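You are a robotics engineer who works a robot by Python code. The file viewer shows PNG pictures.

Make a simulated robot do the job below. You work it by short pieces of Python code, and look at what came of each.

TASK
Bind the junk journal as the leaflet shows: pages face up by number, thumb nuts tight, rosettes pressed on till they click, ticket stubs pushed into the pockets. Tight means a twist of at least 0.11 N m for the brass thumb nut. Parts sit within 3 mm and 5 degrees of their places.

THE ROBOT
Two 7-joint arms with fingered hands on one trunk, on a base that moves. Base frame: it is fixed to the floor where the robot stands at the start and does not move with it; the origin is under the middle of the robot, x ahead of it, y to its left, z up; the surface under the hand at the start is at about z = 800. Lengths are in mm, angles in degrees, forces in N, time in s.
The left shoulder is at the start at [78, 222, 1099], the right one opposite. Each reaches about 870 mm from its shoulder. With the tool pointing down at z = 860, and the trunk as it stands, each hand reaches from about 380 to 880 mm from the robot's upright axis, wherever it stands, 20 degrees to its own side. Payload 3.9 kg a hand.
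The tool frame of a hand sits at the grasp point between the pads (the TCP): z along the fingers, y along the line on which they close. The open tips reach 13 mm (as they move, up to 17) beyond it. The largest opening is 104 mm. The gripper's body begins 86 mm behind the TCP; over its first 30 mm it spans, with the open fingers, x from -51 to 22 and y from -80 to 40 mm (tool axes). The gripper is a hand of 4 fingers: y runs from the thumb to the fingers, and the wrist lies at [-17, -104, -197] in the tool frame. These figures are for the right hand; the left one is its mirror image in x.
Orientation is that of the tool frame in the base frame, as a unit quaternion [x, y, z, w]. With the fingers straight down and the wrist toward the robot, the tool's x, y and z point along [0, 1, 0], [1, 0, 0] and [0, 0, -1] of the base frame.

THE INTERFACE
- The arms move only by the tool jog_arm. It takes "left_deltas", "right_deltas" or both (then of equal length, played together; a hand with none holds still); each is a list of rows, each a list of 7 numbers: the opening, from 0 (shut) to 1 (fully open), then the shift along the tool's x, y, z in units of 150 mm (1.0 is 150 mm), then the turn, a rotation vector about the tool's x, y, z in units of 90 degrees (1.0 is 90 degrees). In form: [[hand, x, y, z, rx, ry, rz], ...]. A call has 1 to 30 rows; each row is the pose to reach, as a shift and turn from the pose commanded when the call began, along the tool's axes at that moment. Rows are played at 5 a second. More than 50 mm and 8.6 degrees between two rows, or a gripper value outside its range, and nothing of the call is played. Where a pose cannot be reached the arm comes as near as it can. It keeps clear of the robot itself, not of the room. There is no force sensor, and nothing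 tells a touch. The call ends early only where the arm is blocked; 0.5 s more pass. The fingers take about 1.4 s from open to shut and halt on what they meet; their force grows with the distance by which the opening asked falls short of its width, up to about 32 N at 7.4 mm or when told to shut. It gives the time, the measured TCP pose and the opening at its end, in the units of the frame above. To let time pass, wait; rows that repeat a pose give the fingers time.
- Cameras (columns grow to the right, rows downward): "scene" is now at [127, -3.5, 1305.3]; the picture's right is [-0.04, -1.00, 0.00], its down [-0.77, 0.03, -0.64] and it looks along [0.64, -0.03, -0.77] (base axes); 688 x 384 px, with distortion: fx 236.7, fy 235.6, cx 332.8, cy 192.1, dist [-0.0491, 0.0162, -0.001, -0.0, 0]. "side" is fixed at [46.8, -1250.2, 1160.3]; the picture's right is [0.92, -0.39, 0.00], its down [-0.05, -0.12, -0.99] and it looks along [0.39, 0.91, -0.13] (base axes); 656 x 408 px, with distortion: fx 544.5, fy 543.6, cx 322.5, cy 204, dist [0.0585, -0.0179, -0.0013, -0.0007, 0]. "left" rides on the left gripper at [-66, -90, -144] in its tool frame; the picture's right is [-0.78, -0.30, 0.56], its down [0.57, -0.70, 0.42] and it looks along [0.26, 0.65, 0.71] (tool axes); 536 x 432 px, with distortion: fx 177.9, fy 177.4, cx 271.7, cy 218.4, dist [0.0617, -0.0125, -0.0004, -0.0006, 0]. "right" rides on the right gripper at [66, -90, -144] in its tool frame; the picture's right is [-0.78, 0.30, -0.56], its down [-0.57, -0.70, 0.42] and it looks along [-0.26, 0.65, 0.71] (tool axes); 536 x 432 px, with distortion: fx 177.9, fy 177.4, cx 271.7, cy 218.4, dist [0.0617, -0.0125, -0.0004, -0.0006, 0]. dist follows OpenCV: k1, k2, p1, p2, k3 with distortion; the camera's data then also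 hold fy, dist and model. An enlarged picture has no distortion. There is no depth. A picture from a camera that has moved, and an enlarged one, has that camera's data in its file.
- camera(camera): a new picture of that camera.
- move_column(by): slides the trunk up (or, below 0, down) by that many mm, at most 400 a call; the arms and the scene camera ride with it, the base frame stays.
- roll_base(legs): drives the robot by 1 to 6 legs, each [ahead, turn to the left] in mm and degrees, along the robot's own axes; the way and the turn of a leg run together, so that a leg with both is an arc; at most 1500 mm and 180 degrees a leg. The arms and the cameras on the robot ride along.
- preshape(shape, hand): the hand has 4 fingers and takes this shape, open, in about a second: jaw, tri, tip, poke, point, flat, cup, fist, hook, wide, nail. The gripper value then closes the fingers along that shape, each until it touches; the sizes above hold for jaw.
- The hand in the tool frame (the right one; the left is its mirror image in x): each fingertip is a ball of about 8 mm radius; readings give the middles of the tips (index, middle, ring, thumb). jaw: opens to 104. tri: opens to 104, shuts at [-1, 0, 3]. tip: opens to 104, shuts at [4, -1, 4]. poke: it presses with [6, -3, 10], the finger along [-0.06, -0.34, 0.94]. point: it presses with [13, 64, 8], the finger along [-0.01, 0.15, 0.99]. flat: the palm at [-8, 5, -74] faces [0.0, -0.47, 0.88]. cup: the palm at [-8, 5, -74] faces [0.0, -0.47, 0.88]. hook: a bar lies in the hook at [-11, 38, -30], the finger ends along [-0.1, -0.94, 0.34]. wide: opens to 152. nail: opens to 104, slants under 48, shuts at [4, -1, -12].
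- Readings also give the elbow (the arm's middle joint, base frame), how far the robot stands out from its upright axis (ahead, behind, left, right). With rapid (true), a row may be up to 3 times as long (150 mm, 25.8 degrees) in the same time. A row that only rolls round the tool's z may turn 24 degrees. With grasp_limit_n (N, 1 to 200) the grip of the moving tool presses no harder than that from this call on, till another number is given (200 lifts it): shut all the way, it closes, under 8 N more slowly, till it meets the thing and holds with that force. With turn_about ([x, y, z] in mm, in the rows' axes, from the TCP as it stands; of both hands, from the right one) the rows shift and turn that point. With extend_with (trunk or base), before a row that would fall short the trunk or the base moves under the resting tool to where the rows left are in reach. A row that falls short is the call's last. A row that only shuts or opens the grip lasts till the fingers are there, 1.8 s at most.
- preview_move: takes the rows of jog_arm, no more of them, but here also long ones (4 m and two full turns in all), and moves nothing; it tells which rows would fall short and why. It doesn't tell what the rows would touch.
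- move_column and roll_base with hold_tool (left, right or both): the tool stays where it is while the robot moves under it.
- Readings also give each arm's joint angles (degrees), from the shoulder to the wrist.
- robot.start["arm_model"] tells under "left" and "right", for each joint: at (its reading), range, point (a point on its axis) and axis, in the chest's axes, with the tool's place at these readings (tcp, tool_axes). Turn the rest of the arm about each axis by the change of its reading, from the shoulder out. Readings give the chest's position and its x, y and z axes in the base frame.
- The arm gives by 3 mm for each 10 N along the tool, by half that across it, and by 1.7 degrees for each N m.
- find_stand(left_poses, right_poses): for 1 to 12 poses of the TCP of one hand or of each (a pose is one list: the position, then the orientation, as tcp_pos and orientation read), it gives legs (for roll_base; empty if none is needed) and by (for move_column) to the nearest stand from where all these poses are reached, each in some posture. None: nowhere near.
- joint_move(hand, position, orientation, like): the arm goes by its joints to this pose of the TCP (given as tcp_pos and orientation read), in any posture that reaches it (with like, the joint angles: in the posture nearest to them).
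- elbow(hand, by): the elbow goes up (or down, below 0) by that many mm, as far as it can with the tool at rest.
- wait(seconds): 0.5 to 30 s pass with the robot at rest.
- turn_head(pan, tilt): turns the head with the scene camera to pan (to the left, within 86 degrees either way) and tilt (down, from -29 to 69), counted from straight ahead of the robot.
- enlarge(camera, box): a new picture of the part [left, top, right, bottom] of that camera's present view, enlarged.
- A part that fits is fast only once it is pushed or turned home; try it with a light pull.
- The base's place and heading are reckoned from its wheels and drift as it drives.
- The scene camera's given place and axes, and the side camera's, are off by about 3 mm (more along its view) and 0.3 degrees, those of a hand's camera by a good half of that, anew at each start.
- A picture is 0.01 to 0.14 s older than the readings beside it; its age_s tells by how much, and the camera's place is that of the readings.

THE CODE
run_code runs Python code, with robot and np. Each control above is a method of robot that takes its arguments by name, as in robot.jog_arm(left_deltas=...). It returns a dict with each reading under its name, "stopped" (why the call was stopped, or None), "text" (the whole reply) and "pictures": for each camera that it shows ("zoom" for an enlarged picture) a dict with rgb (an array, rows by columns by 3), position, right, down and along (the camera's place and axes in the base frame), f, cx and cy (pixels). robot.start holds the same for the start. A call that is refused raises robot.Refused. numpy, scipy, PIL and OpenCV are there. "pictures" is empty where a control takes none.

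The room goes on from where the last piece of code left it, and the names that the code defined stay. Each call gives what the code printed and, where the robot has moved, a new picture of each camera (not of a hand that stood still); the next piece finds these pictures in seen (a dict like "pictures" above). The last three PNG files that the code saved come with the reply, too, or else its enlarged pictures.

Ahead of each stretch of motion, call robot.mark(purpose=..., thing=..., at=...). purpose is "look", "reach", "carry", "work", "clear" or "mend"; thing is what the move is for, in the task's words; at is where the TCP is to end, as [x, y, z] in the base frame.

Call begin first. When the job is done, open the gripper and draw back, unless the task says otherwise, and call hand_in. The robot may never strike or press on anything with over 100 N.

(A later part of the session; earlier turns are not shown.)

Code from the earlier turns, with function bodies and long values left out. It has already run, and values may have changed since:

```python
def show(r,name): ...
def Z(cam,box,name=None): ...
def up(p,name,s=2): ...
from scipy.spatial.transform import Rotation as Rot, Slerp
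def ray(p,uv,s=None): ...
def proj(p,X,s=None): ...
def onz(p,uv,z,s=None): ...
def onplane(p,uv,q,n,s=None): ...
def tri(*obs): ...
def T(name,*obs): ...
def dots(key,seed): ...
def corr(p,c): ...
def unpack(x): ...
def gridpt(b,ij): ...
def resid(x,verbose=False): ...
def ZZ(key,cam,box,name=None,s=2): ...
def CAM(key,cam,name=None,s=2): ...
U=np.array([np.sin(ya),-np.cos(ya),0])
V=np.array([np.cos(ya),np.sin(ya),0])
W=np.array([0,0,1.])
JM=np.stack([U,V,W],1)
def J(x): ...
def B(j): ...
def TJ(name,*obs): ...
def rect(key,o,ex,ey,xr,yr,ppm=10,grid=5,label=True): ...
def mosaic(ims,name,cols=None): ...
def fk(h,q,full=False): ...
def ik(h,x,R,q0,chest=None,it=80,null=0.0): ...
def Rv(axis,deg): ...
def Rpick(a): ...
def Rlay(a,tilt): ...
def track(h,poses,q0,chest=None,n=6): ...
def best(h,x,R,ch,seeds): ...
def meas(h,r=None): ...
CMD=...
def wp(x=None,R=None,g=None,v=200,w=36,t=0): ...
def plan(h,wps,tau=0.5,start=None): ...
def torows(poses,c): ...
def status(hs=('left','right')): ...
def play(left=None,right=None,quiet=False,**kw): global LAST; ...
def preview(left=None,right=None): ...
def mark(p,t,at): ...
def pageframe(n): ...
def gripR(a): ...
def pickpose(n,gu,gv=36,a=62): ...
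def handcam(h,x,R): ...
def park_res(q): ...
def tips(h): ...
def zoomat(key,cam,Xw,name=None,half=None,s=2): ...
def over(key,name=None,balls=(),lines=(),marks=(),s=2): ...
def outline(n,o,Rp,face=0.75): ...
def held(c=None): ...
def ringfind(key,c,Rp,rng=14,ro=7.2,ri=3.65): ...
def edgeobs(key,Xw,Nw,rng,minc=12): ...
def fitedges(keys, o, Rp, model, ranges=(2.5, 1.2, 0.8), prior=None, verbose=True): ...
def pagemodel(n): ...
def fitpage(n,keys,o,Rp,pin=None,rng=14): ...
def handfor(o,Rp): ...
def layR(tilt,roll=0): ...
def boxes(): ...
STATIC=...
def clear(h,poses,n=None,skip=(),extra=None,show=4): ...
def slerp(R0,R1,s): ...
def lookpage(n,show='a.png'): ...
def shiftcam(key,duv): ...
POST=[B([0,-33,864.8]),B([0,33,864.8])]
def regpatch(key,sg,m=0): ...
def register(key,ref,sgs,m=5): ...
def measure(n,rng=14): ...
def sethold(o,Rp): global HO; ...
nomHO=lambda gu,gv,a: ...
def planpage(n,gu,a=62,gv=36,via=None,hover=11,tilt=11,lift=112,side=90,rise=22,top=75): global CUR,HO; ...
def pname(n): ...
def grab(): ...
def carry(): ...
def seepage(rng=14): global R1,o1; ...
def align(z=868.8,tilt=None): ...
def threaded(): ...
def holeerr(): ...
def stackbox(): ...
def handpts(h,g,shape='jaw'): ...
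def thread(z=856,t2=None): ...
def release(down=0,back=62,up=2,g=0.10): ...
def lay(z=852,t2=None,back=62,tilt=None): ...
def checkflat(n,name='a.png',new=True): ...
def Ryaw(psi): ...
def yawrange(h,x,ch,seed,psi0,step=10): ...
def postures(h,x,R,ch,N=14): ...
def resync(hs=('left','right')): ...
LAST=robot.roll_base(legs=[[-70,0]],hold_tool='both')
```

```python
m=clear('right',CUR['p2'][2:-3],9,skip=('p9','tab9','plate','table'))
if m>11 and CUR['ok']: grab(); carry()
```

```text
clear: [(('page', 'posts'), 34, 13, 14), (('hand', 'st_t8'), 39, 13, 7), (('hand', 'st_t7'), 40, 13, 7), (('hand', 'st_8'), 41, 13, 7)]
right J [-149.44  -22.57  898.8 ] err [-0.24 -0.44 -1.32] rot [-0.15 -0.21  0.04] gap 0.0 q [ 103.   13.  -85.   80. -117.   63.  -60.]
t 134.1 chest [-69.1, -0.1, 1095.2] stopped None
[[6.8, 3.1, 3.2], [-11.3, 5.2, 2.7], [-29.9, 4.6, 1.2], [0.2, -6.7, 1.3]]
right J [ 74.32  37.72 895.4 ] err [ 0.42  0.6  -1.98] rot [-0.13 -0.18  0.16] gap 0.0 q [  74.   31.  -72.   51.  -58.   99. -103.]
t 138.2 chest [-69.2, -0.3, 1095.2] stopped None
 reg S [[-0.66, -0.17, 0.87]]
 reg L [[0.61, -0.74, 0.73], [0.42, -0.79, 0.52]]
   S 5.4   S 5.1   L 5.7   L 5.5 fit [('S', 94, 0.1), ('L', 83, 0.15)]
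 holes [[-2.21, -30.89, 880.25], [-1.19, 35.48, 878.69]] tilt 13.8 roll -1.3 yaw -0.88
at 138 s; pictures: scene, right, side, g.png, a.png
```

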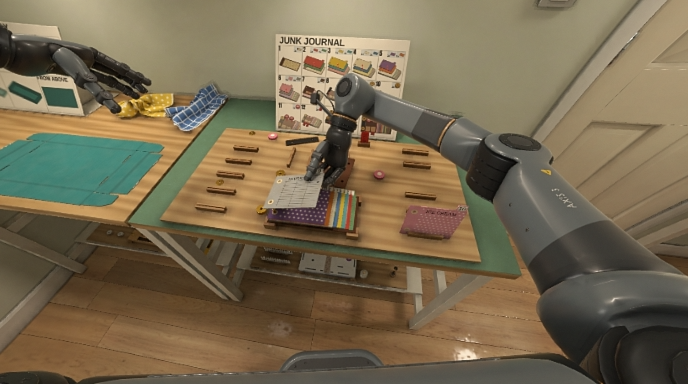

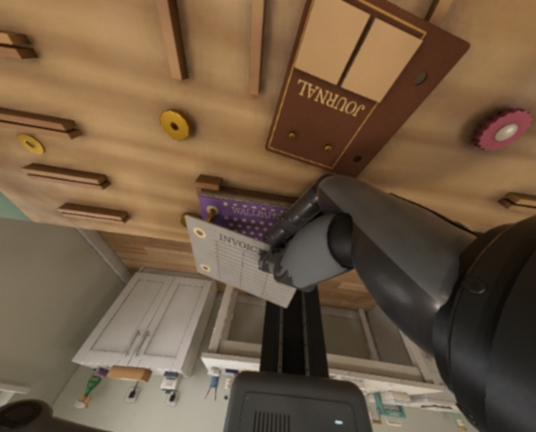

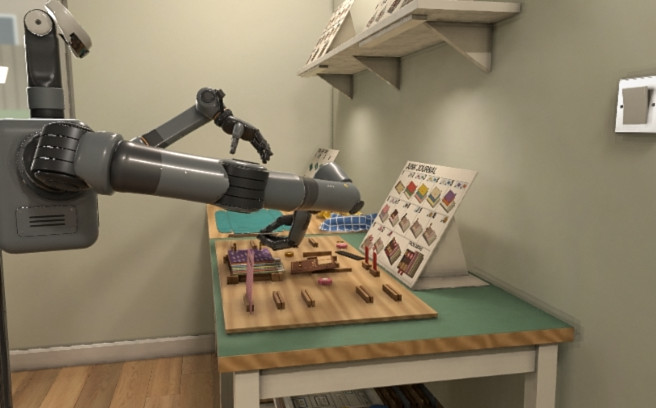

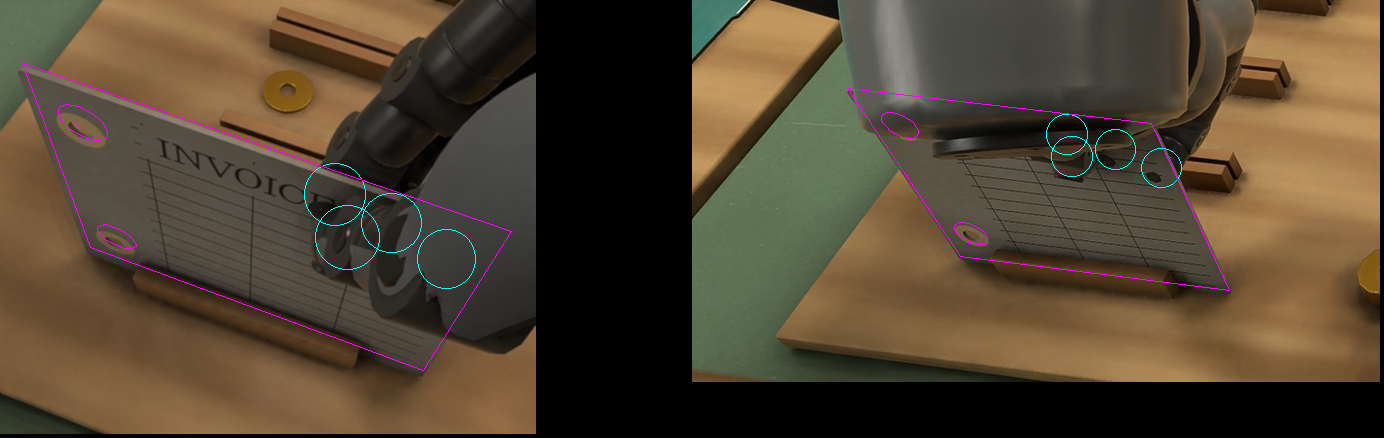

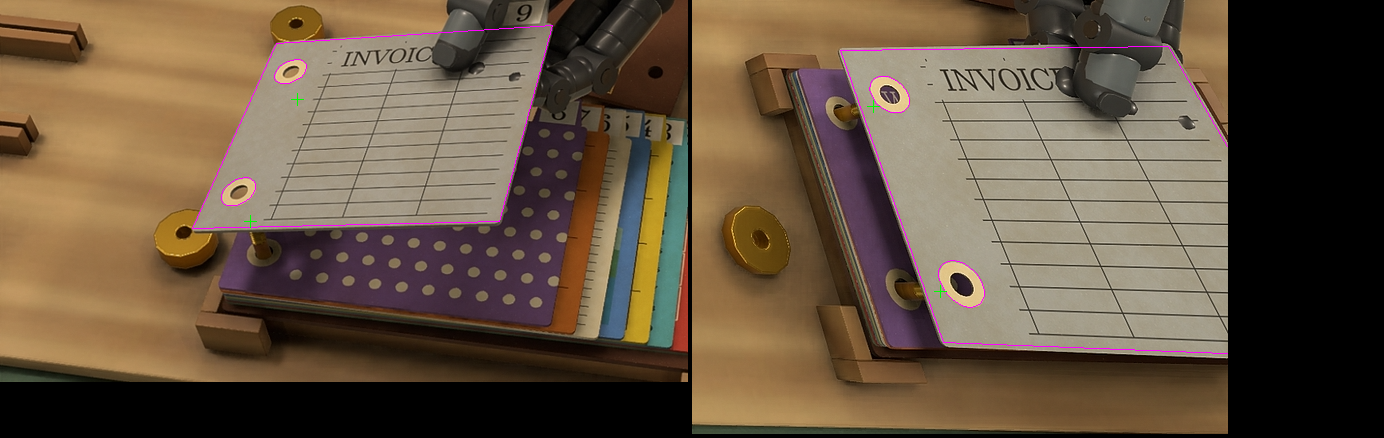

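```python
lay(857.5,t2=19.5,tilt=16,back=58)
stackbox()
DEV=Rot.from_rotvec([4.4,-2,5.2],degrees=True).as_matrix(); DT=np.array([-0.5,0,-0.5])
planpage(10,70,hover=12,tilt=17,side=70,top=45,lift=50,rise=10)
```

```text
dev [ 5.71 -1.15  5.1 ] [-0.37  0.28 -0.67]
right J [ 73.78  34.67 887.8 ] err [-0.51 -0.89 -2.56] rot [ 0.05 -0.04  0.21] gap 0.0 q [  75.   31.  -73.   51.  -60.   99. -102.]
t 139.1 chest [-69.2, -0.3, 1095.1] stopped None
 reg S [[-0.55, -0.1, 0.84]]
 reg L [[0.92, -0.77, 0.71], [0.7, -0.71, 0.54]]
   S 5.2   S 4.9   L 5.6   L 5.6 fit [('S', 95, 0.1), ('L', 76, 0.13)]
 holes [[1.02, -34.32, 868.85], [0.24, 32.07, 868.21]] tilt 16.1 roll -0.6 yaw 0.68
 clear: [(('hand', 'st_t8'), 4, 3, 7), (('hand', 'st_8'), 6, 3, 7)]
right J [ 72.56  35.76 883.3 ] err [-0.09  0.16 -0.74] rot [ 0.14 -0.34  0.37] gap 0.0 q [  76.   29.  -75.   50.  -61.  100. -100.]
t 140.8 chest [-69.3, -0.2, 1095.1] stopped None
 reg S [[-0.67, -0.19, 0.81]]
 reg L [[0.78, -0.91, 0.76], [0.57, -0.8, 0.54]]
   S 0.7   S 0.7   L 1.3   L 1.2 fit [('S', 89, 0.09), ('L', 81, 0.14)]
 holes [[0.62, -33.37, 856.9], [0.29, 33.03, 857.26]] tilt 19.8 roll 0.3 yaw 0.28
 clear: [(('hand', 'st_t8'), 6, 1, 7), (('hand', 'st_t7'), 7, 1, 7)]
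right J [ 97.54  86.24 903.  ] err [-0.5   0.8  -0.87] rot [ 0.02 -0.21  0.51] gap 11.7 q [  80.   25.  -76.   33.  -61.  108. -110.]
t 142.8 chest [-69.2, -0.3, 1095.2] stopped None
 reg S [[-0.66, -0.03, 0.83]]
 reg L [[0.73, -0.66, 0.76], [0.53, -0.69, 0.51]]
 fit [('S', 42, 0.11), ('L', 48, 0.1)]
 lies: holes [[0.55, -32.58, 843.91], [-2.05, 33.77, 843.84]] tilt -1.2 roll -0.1
 clear: [(('hand', 'st_t9'), 41, 0, 6), (('hand', 'st_t8'), 42, 0, 6), (('hand', 'st_t7'), 43, 0, 6), (('hand', 'cover1'), 44, 0, 7)]
 clear: [(('hand', 'st_t9'), 15, 15, 7), (('hand', 'st_9'), 16, 15, 7), (('hand', 'st_t8'), 16, 15, 7), (('hand', 'st_8'), 17, 15, 7)]
19 18 every row is in reach
at 143 s; pictures: scene, right, side, a.png
```

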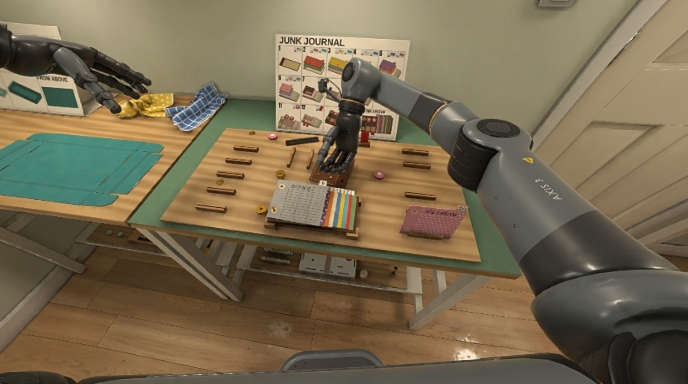

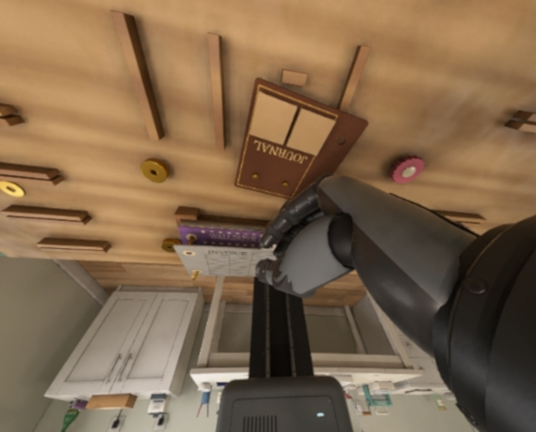

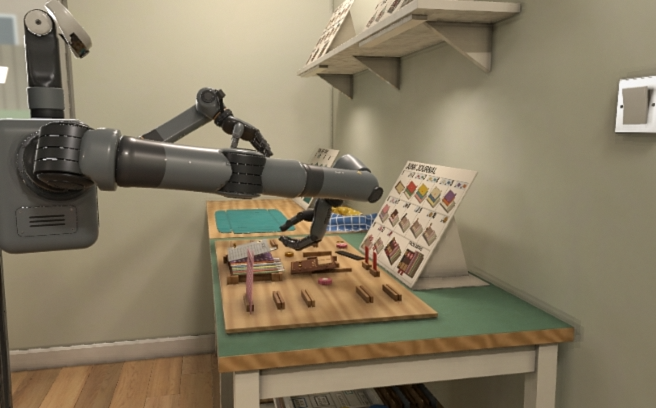

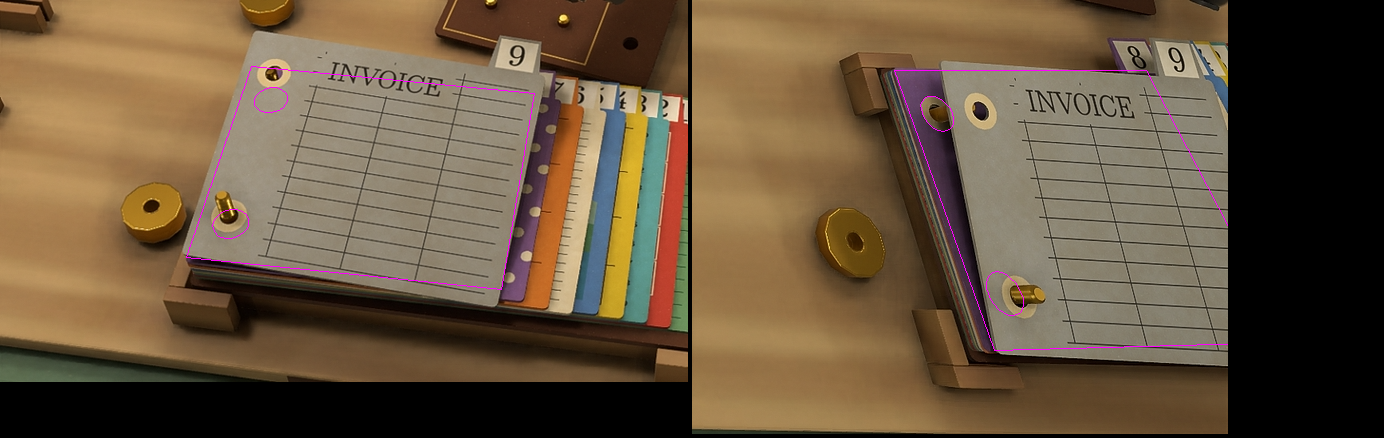

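```python
o=B([1,0,856]); R0=layR(-3,13)
o9,R9=fitpage(9,['S','L'],o,R0,rng=8); Mj=JM.T@R9
print(J(np.array([o9+R9@[0,s_,0] for s_ in (-33.2,33.2)])),'tilt %.1f roll %.1f yaw %.2f'%(np.degrees(np.arcsin(Mj[2,0])),np.degrees(np.arcsin(Mj[2,1])),np.degrees(np.arctan2(-Mj[0,1],Mj[1,1]))))
ol=outline(9,o9,R9); print(J(ol[0]))
zoomat('S3','scene',POST); over('S3','a.png',lines=ol,marks=POST)
zoomat('D','side',np.vstack([ol[0]])); over('D','b.png',lines=ol,marks=POST)
zoomat('Rr','right',np.vstack([ol[0]])); over('Rr','c.png')
```

```text
S 0.6   S 5.1   L 0.7   L 4.9 fit [('S', 78, 0.14), ('L', 75, 0.09)]
[[  1.79 -33.08 849.86]
 [  3.3   31.61 864.79]] tilt -4.3 roll 13.0 yaw -1.34
[[-11.73 -50.51 847.58]
 [114.12 -51.25 838.1 ]
 [116.43  48.11 861.03]
 [ -9.41  48.85 870.51]
 [-11.73 -50.51 847.58]]
at 143 s; pictures: a.png, b.png, c.png
```

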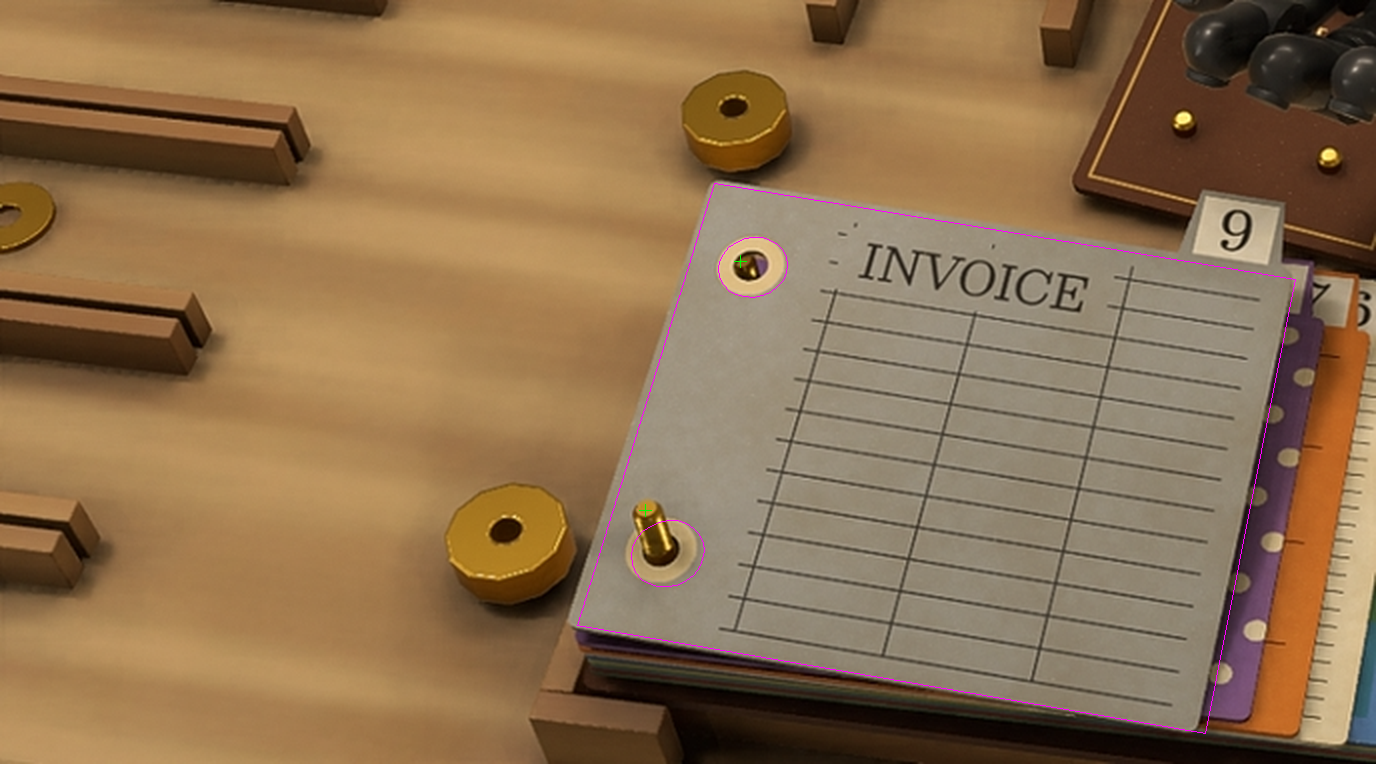

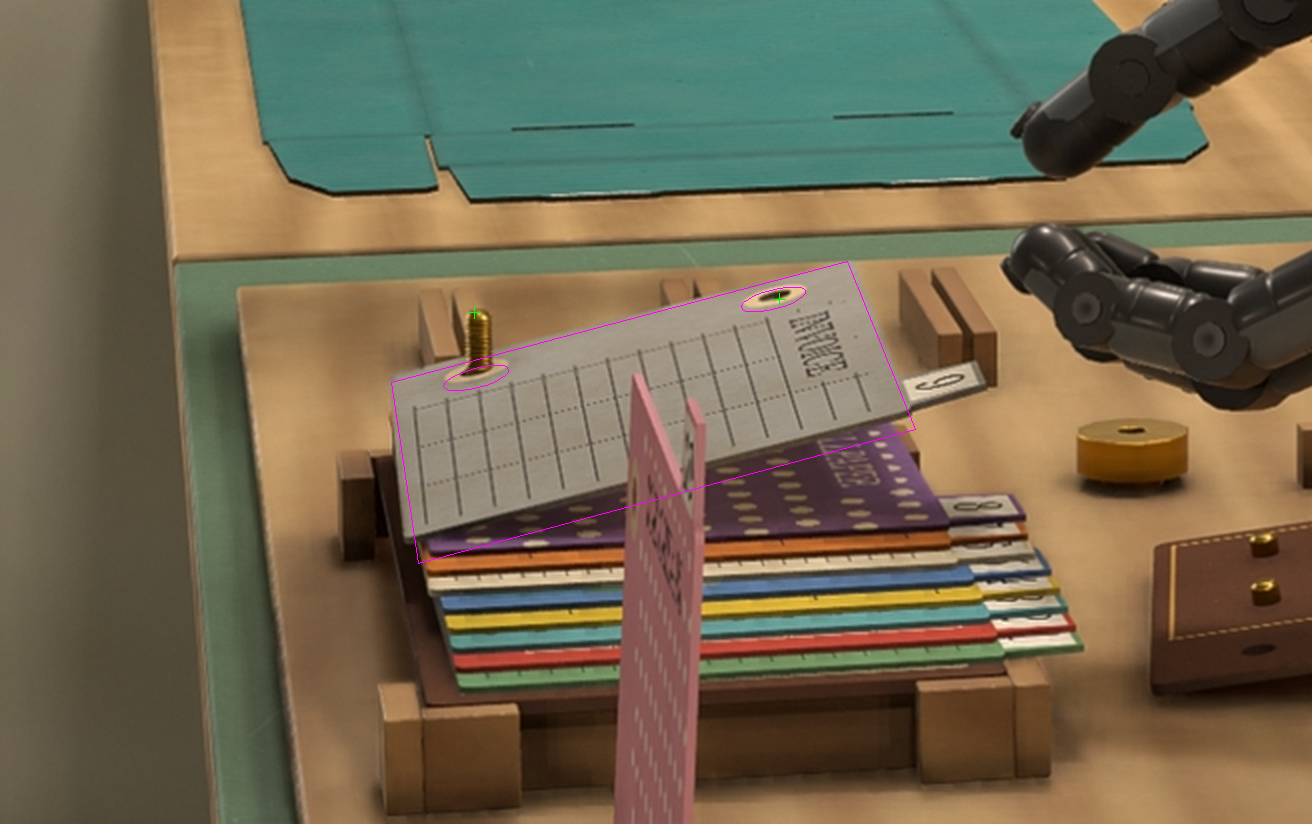

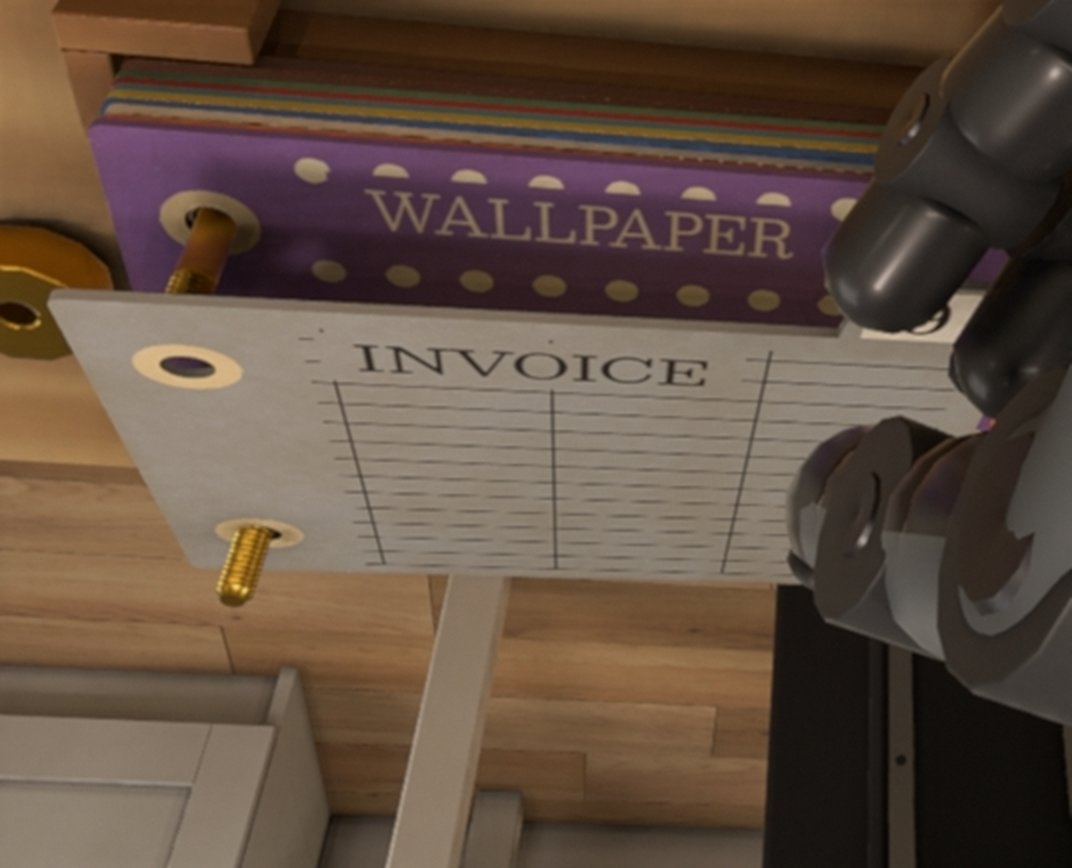

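```python
o=B([1.2,-0.8,858.3]); R0=Rv(W,-1.6)@layR(-2,12.5)
o9,R9=fitedges(['S','L','D'],o,R0,pagemodel(9),ranges=(2.5,1.5,1,0.8)); Mj=JM.T@R9
print(J(np.array([o9+R9@[0,s_,0] for s_ in (-33.2,33.2)])),'tilt %.1f roll %.1f yaw %.2f'%(np.degrees(np.arcsin(Mj[2,0])),np.degrees(np.arcsin(Mj[2,1])),np.degrees(np.arctan2(-Mj[0,1],Mj[1,1]))))
ol=outline(9,o9,R9); print(J(ol[0]))
mosaic([over(k,lines=ol,s=1) for k in ('S','L','D')],'a.png',2)
Rp_=Rv(U,30)@Rpick(85); gp=0.3; th=np.array([0.6,-24.8,2.9])
xp=B([98,-61-7,844.5])-Rp_@th
c=CMD['right']
pm=plan('right',[wp(c[0]+[0,0,45],slerp(c[1],Rp_,.15),0.2,v=150),wp(xp+[0,0,50],Rp_,gp,v=200,w=40),wp(xp,v=90)])
STATIC['st_9']=([-13,-20,843],[116,66,872]); clear('right',pm[:-3]); preview(None,pm)
A,r_=handpts('right',gp); Xw=xp+9*V+A@Rp_.T; print(np.c_[J(Xw),((Xw-o9)@R9[:,2]-r_)][:19])
```

```text
fit [('S', 73, 0.23), ('L', 80, 0.12), ('D', 73, 0.13)]
[[  1.13 -33.22 851.28]
 [  3.06  31.61 865.47]] tilt -2.0 roll 12.3 yaw -1.70
[[-12.55 -50.48 848.68]
 [113.54 -53.24 844.17]
 [116.5   46.36 865.98]
 [ -9.59  49.12 870.48]
 [-12.55 -50.48 848.68]]
 clear: [(('hand', 'st_9'), 17, 16, 5), (('hand', 'st_8'), 26, 16, 15), (('hand', 'st_7'), 27, 16, 15), (('hand', 'st_6'), 28, 16, 15)]
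20 rows: every row is in reach
right fingertips at the last pose, as now bent (base frame): [[366.0, 33.0, 862.0], [364.0, 15.0, 860.0], [359.0, -5.0, 862.0], [342.0, 30.0, 849.0]]
[[  91.62  -17.31  869.1     8.21]
 [  90.08  -12.8   884.61   21.84]
 [  89.95  -23.49  909.75   48.17]
 [  92.13  -39.99  928.98   69.05]
 [  94.3   -59.29  946.59   87.46]
 [ 109.55  -16.53  867.74    7.26]
 [ 110.51  -11.91  883.06   20.75]
 [ 112.42  -13.07  907.7    44.61]
 [ 115.04  -38.99  927.24   67.83]
 [ 117.22  -58.28  944.86   86.24]
 [ 128.47  -15.7   866.3     6.25]
 [ 130.93  -11.02  881.51   19.67]
 [ 134.6   -16.2   907.13   45.39]
 [ 136.95  -38.03  925.58   66.67]
 [ 139.13  -57.32  943.2    85.07]
 [  98.59  -58.75  844.47   -7.23]
 [  97.26  -73.06  858.37    7.37]
 [  98.23  -96.23  884.3    34.69]
 [ 103.27 -111.44  915.58   64.64]]
at 143 s; pictures: scene, side, a.png
```

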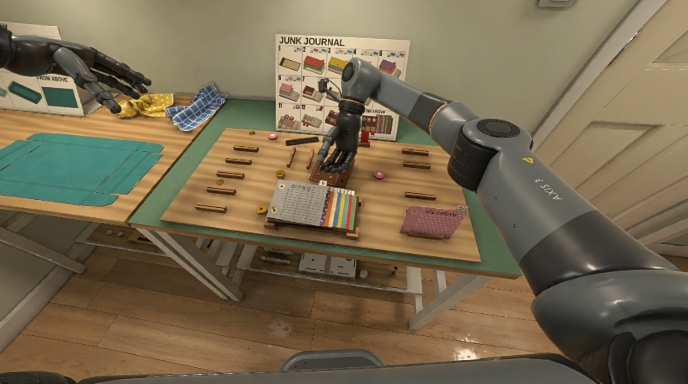

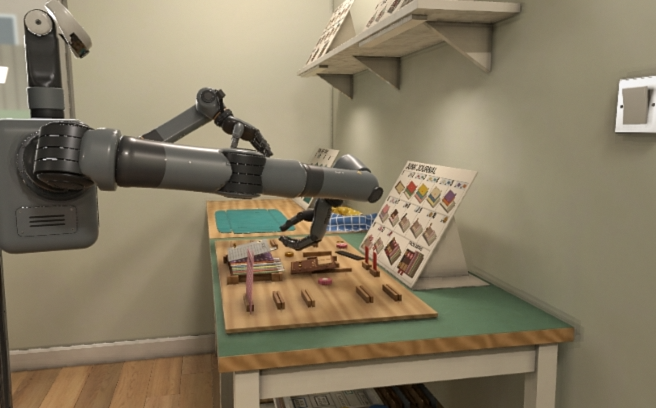

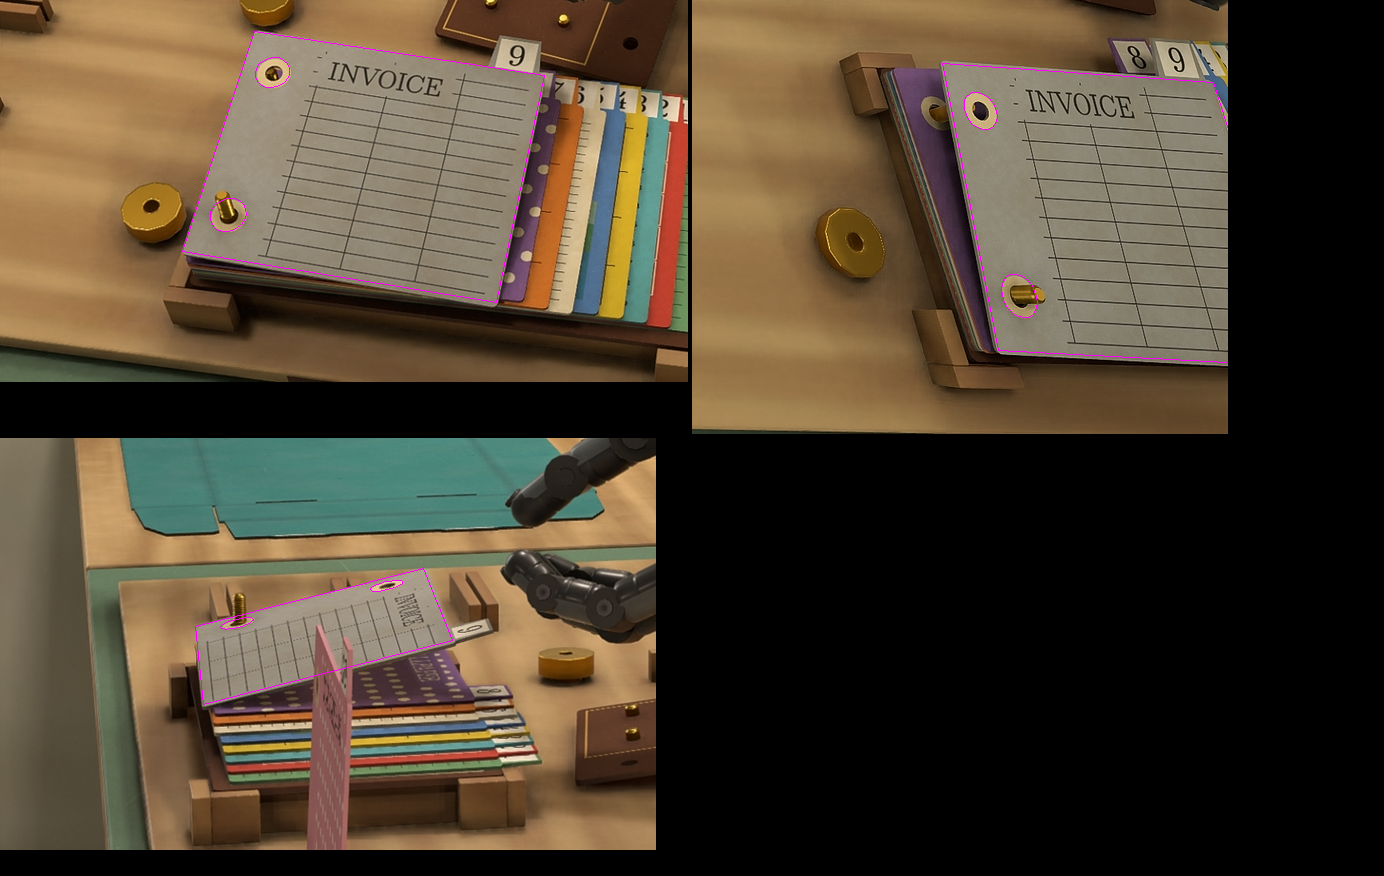

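```python
xp=B([52,-66,845.8])-Rp_@th
pm=plan('right',[wp(c[0]+[0,0,45],slerp(c[1],Rp_,.15),0.2,v=150),wp(xp+[0,0,50]-6*V,Rp_,gp,v=200,w=40),wp(xp,v=80)])
assert clear('right',pm[:-3])>10
mark('mend','page 9 (grey)',xp); play(None,pm)
tp=tips('right'); print(J(tp))
zoomat('D','side',tp); zoomat('S','scene',np.vstack([tp,POST[0],POST[1]])); zoomat('L','left',np.vstack([tp,POST[0],POST[1]]))
over('D','a.png',balls=[(t,8) for t in tp],lines=ol); over('L','b.png',balls=[(t,8) for t in tp],lines=ol); over('S','c.png',balls=[(t,8) for t in tp],lines=ol)
```

```text
clear: [(('hand', 'st_9'), 14, 16, 10), (('hand', 'st_8'), 25, 16, 15), (('hand', 'st_7'), 26, 16, 15), (('hand', 'st_6'), 28, 16, 15)]
right J [ 53.61 -46.35 860.4 ] err [ 0.76 -0.4  -0.26] rot [ 0.05 -0.19 -0.18] gap 31.8 q [ 114.   15. -102.  115. -133.   99.  -39.]
t 147.2 chest [-69.3, -0.2, 1094.9] stopped None
[[ 44.65 -24.63 869.42]
 [ 64.36 -23.82 866.37]
 [ 85.61 -23.53 869.02]
 [ 54.27 -66.13 845.88]]
at 147 s; pictures: scene, right, side, a.png, b.png, c.png
```

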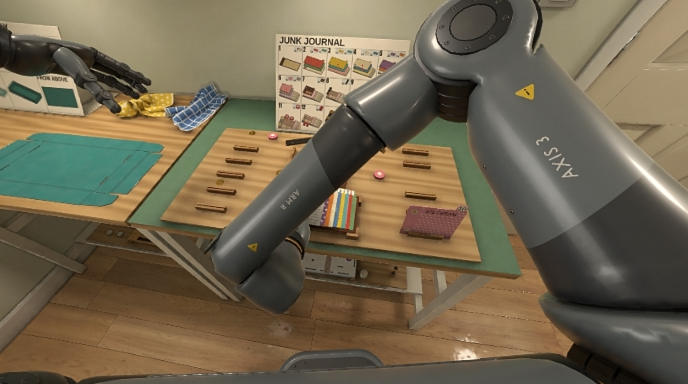

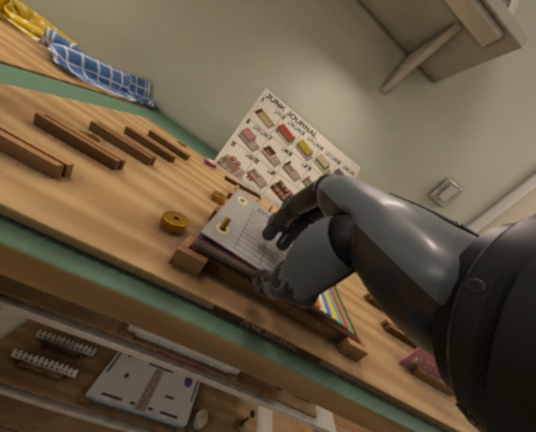

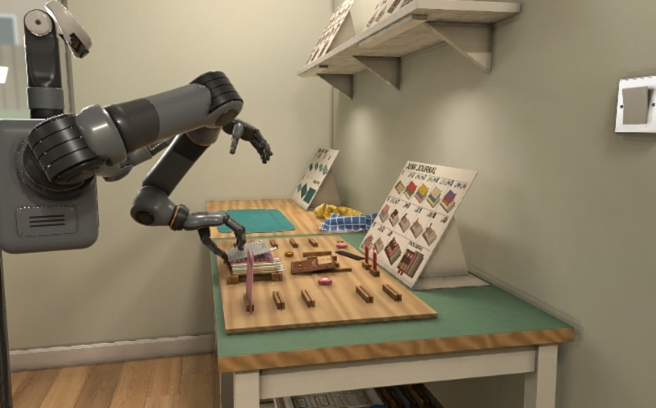

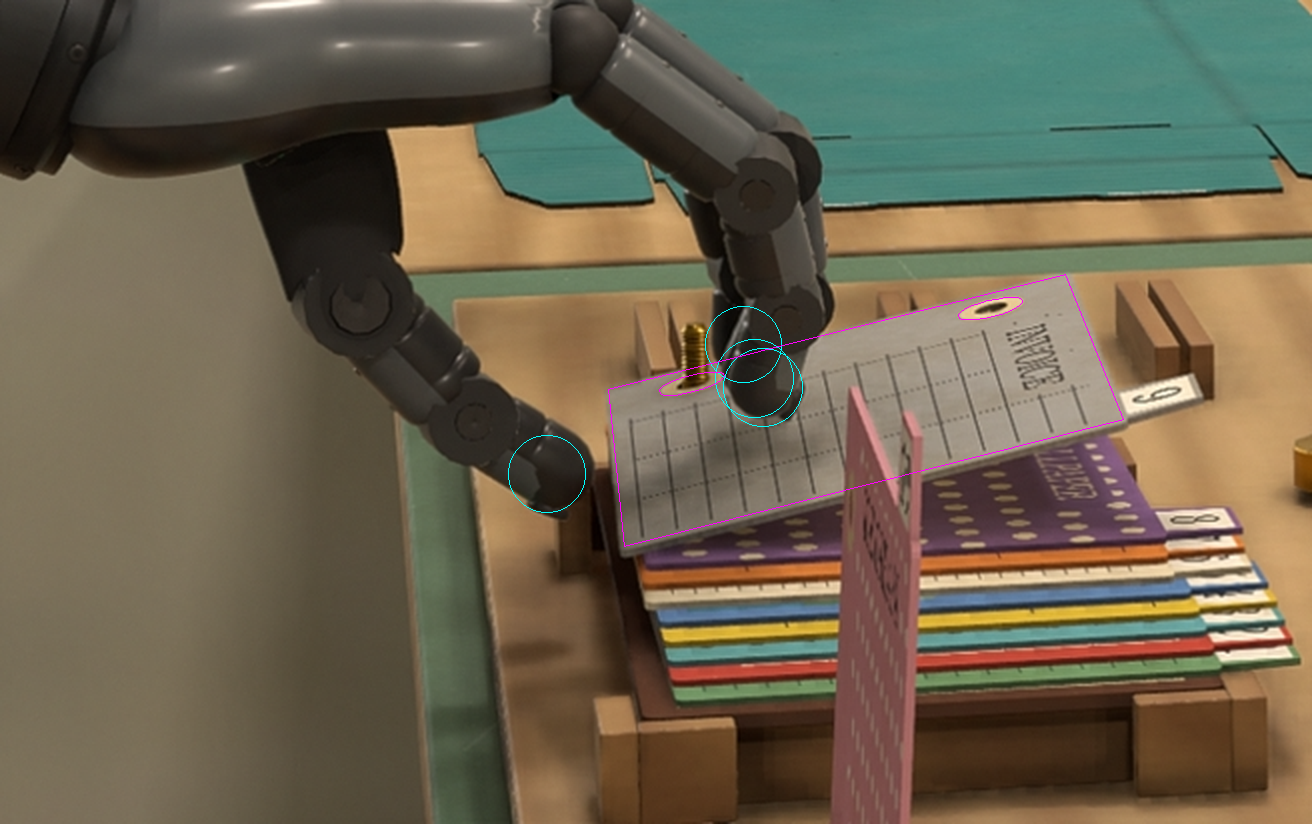

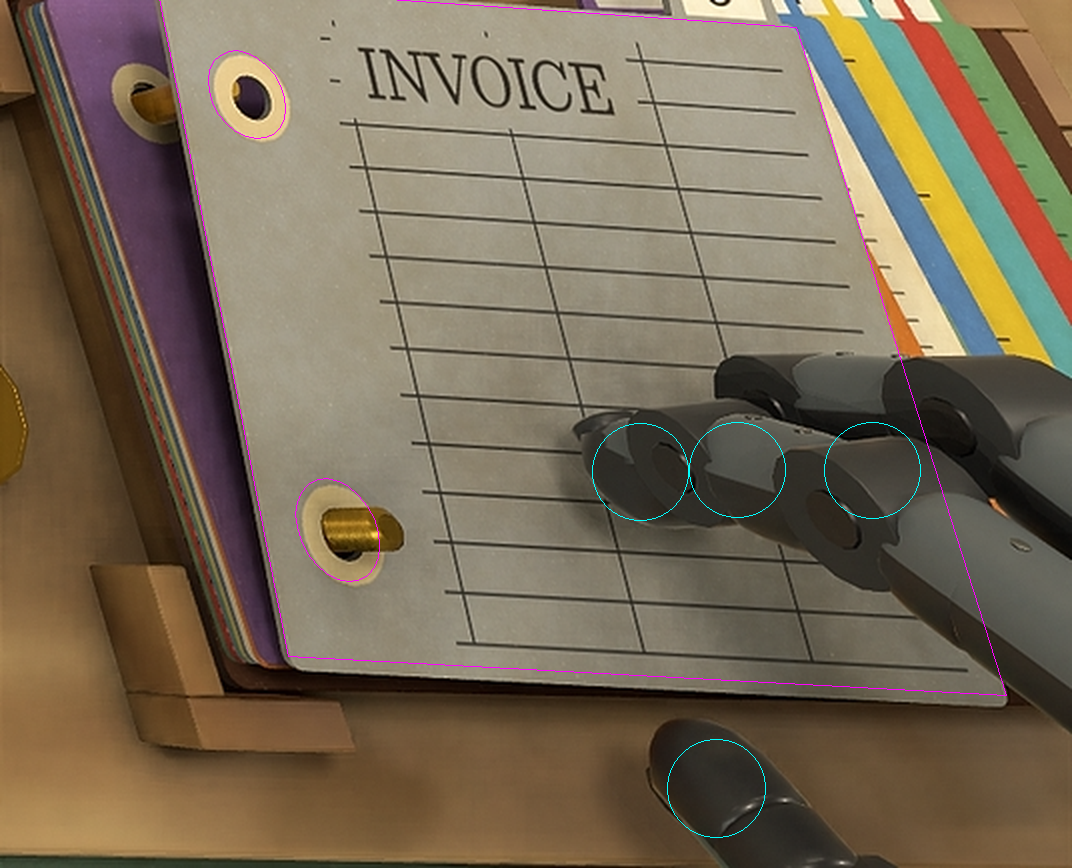

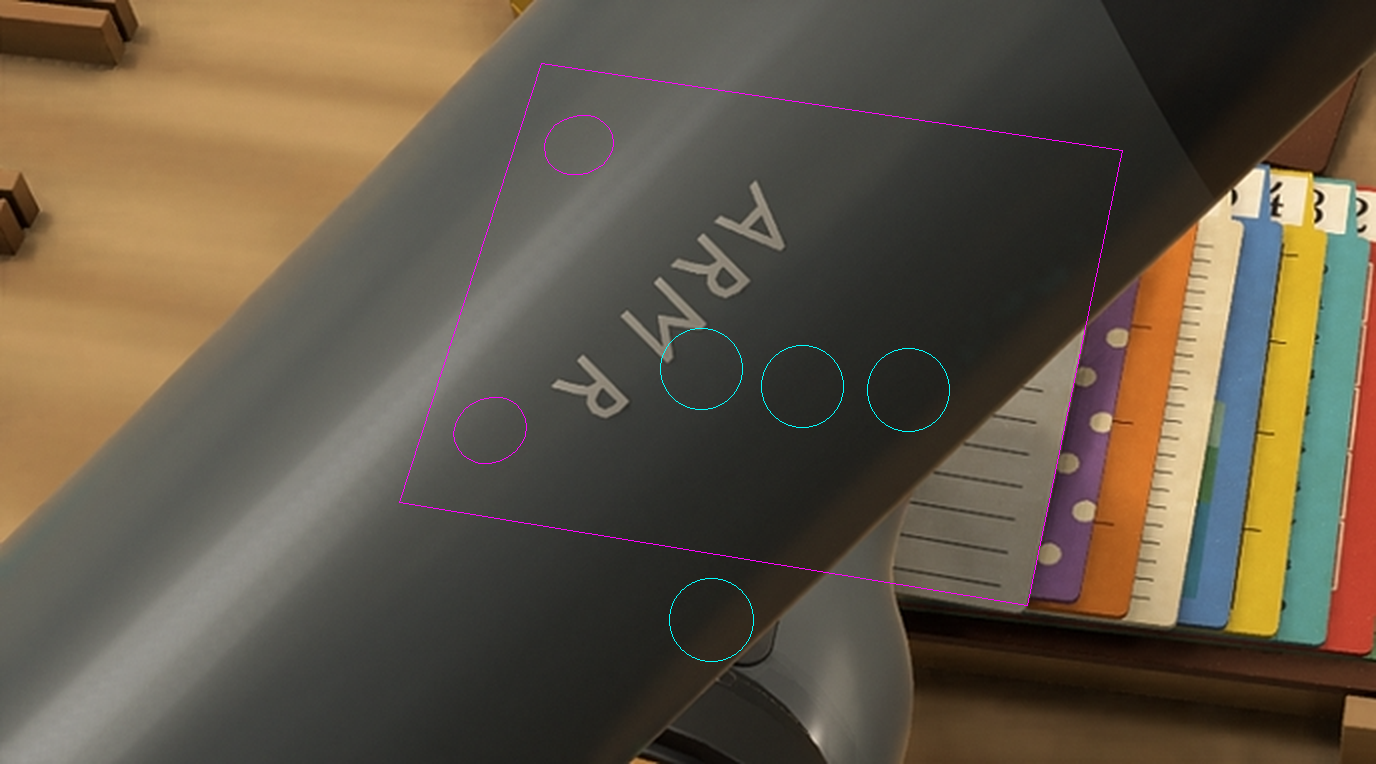

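```python
x2=CMD['right'][0]+7.2*V
mark('mend','page 9 (grey)',x2); play(None,plan('right',[wp(x2,v=7)],tau=0.2))
tp=tips('right'); print(J(tp))
zoomat('D','side',tp); zoomat('L','left',np.vstack([tp,POST[0],POST[1]]))
over('D','a.png',lines=ol); over('L','b.png')
```

```text
right J [ 54.11 -38.82 859.4 ] err [ 1.26 -0.08 -1.26] rot [-0.04 -0.12 -0.15] gap 31.9 q [ 114.   16. -103.  115. -133.   98.  -39.]
t 148.8 chest [-69.3, -0.2, 1094.9] stopped None
[[ 45.15 -17.1  868.39]
 [ 64.86 -16.28 865.33]
 [ 86.11 -15.98 867.95]
 [ 54.75 -58.63 844.9 ]]
at 149 s; pictures: scene, right, side, a.png, b.png
```

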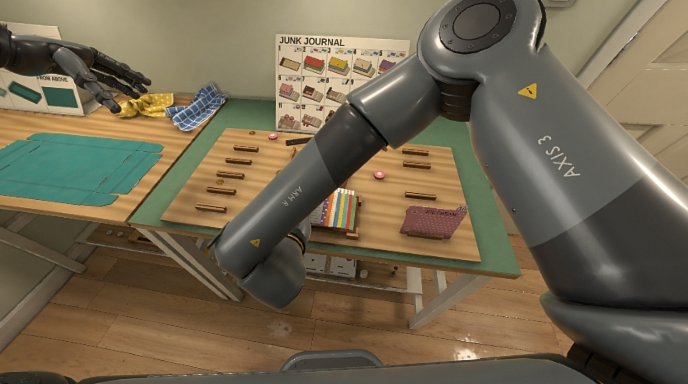

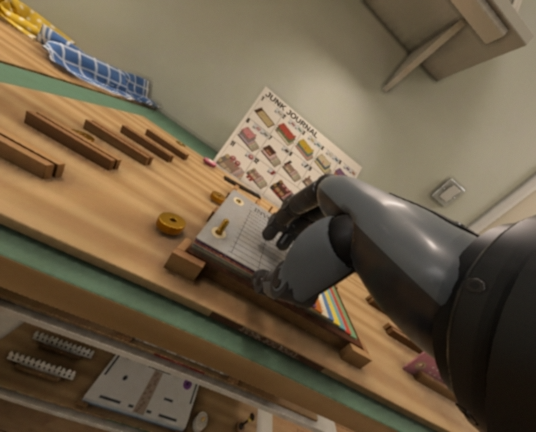

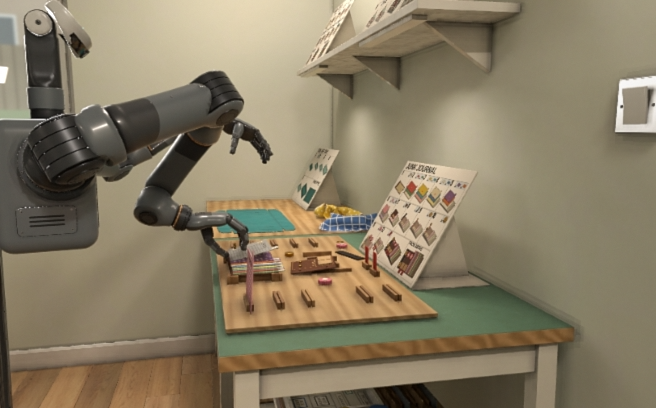

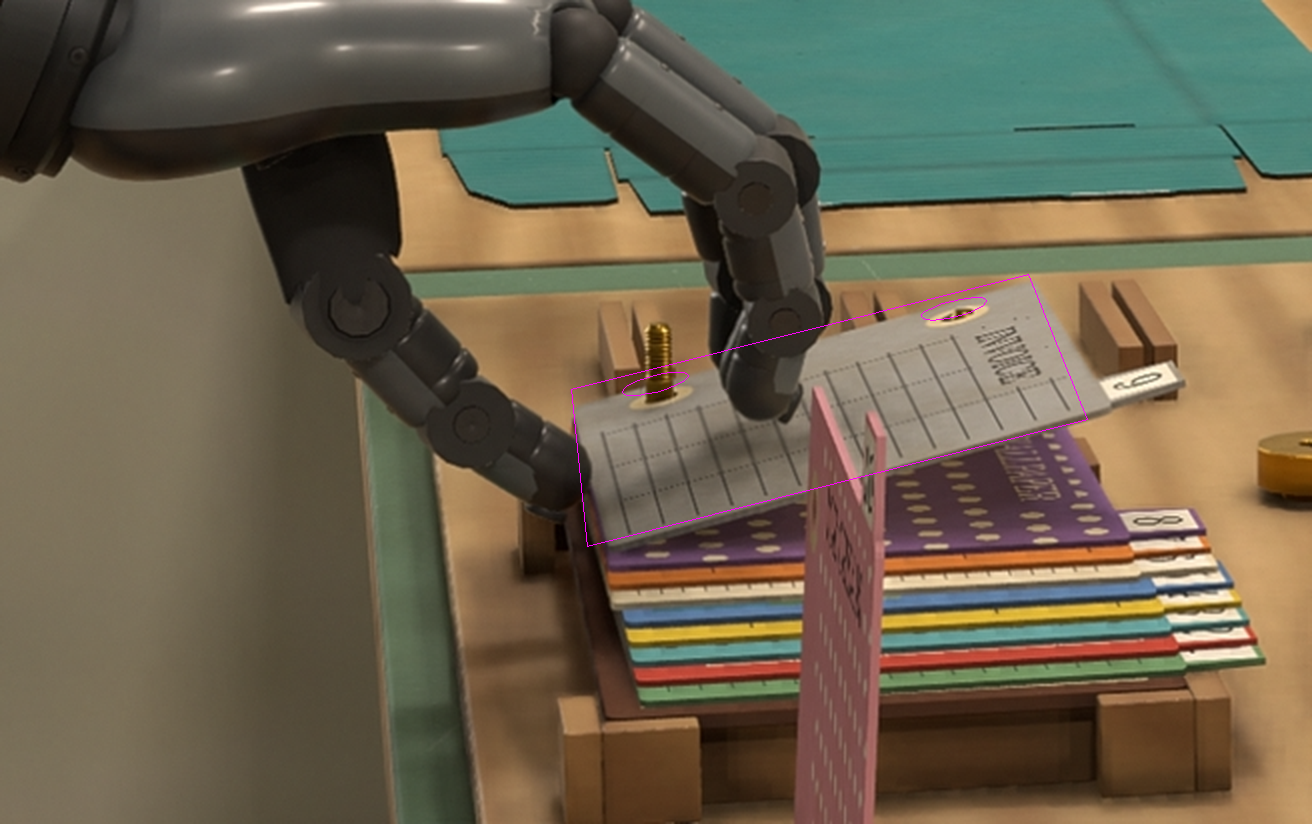

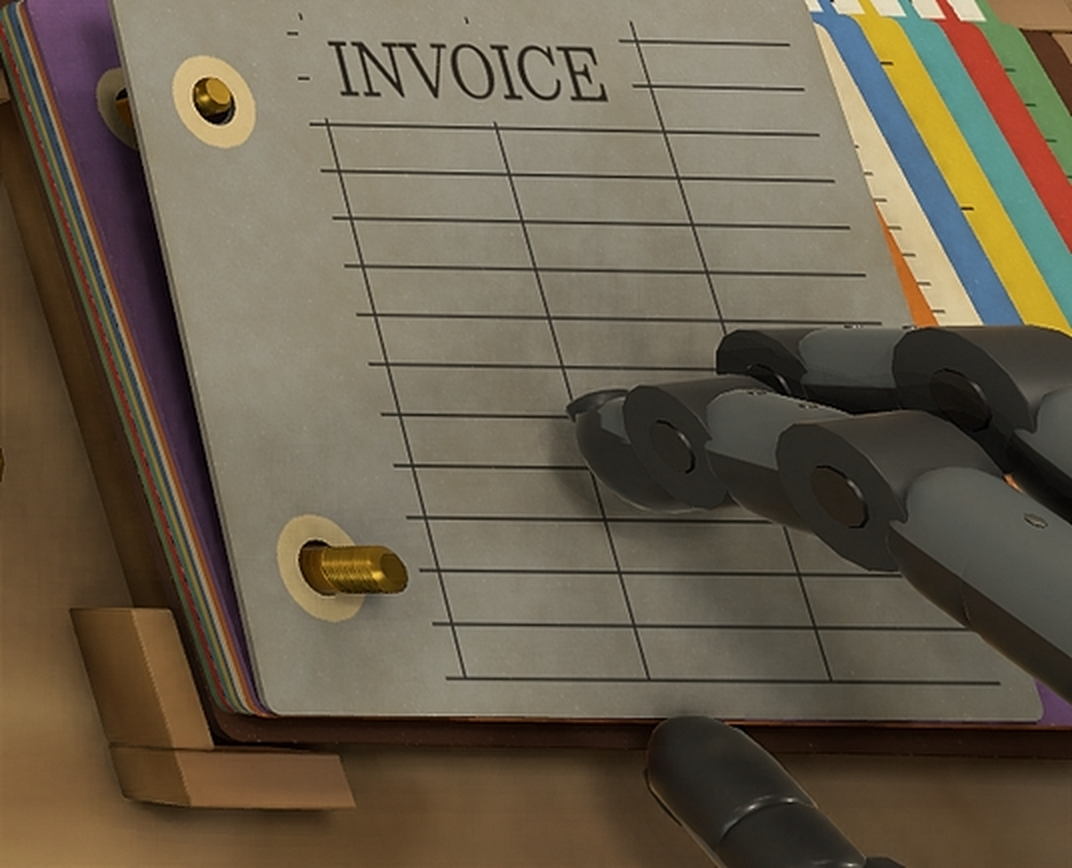

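```python
R2=Rv(U,8)@Rpick(85); mt=np.array([-11,33.5,4.2]); x3=B([56,3,854.5])-R2@mt
Rm=Rv(U,22)@Rpick(85); xm=B([56,1,869])-Rm@mt
for x,R in ((xm,Rm),(x3,R2)): print(J(x+R@np.array([0.3,-34.5,2.5])))
mark('mend','page 9 (grey)',x3); play(None,plan('right',[wp(xm,Rm,0.5,v=30,w=15),wp(x3,R2,v=15,w=14)],tau=0.3))
tp=tips('right'); print(J(tp))
zoomat('D','side',tp); zoomat('L','left',np.vstack([tp,POST[0],POST[1]]))
over('D','a.png'); over('L','b.png')
```

```text
[ 44.89 -63.05 846.01]
[ 44.89 -64.71 847.69]
right J [ 44.97 -31.5  853.4 ] err [-0.43 -0.61 -1.53] rot [ 0.35 -0.14  0.17] gap 51.3 q [ 109.   29.  -98.  111. -121.   80.  -56.]
t 151.1 chest [-69.1, -0.3, 1094.9] stopped None
[[ 34.85   3.27 855.21]
 [ 55.19   2.28 853.51]
 [ 76.96   3.3  855.94]
 [ 44.76 -65.72 846.88]]
at 151 s; pictures: scene, right, side, a.png, b.png
```

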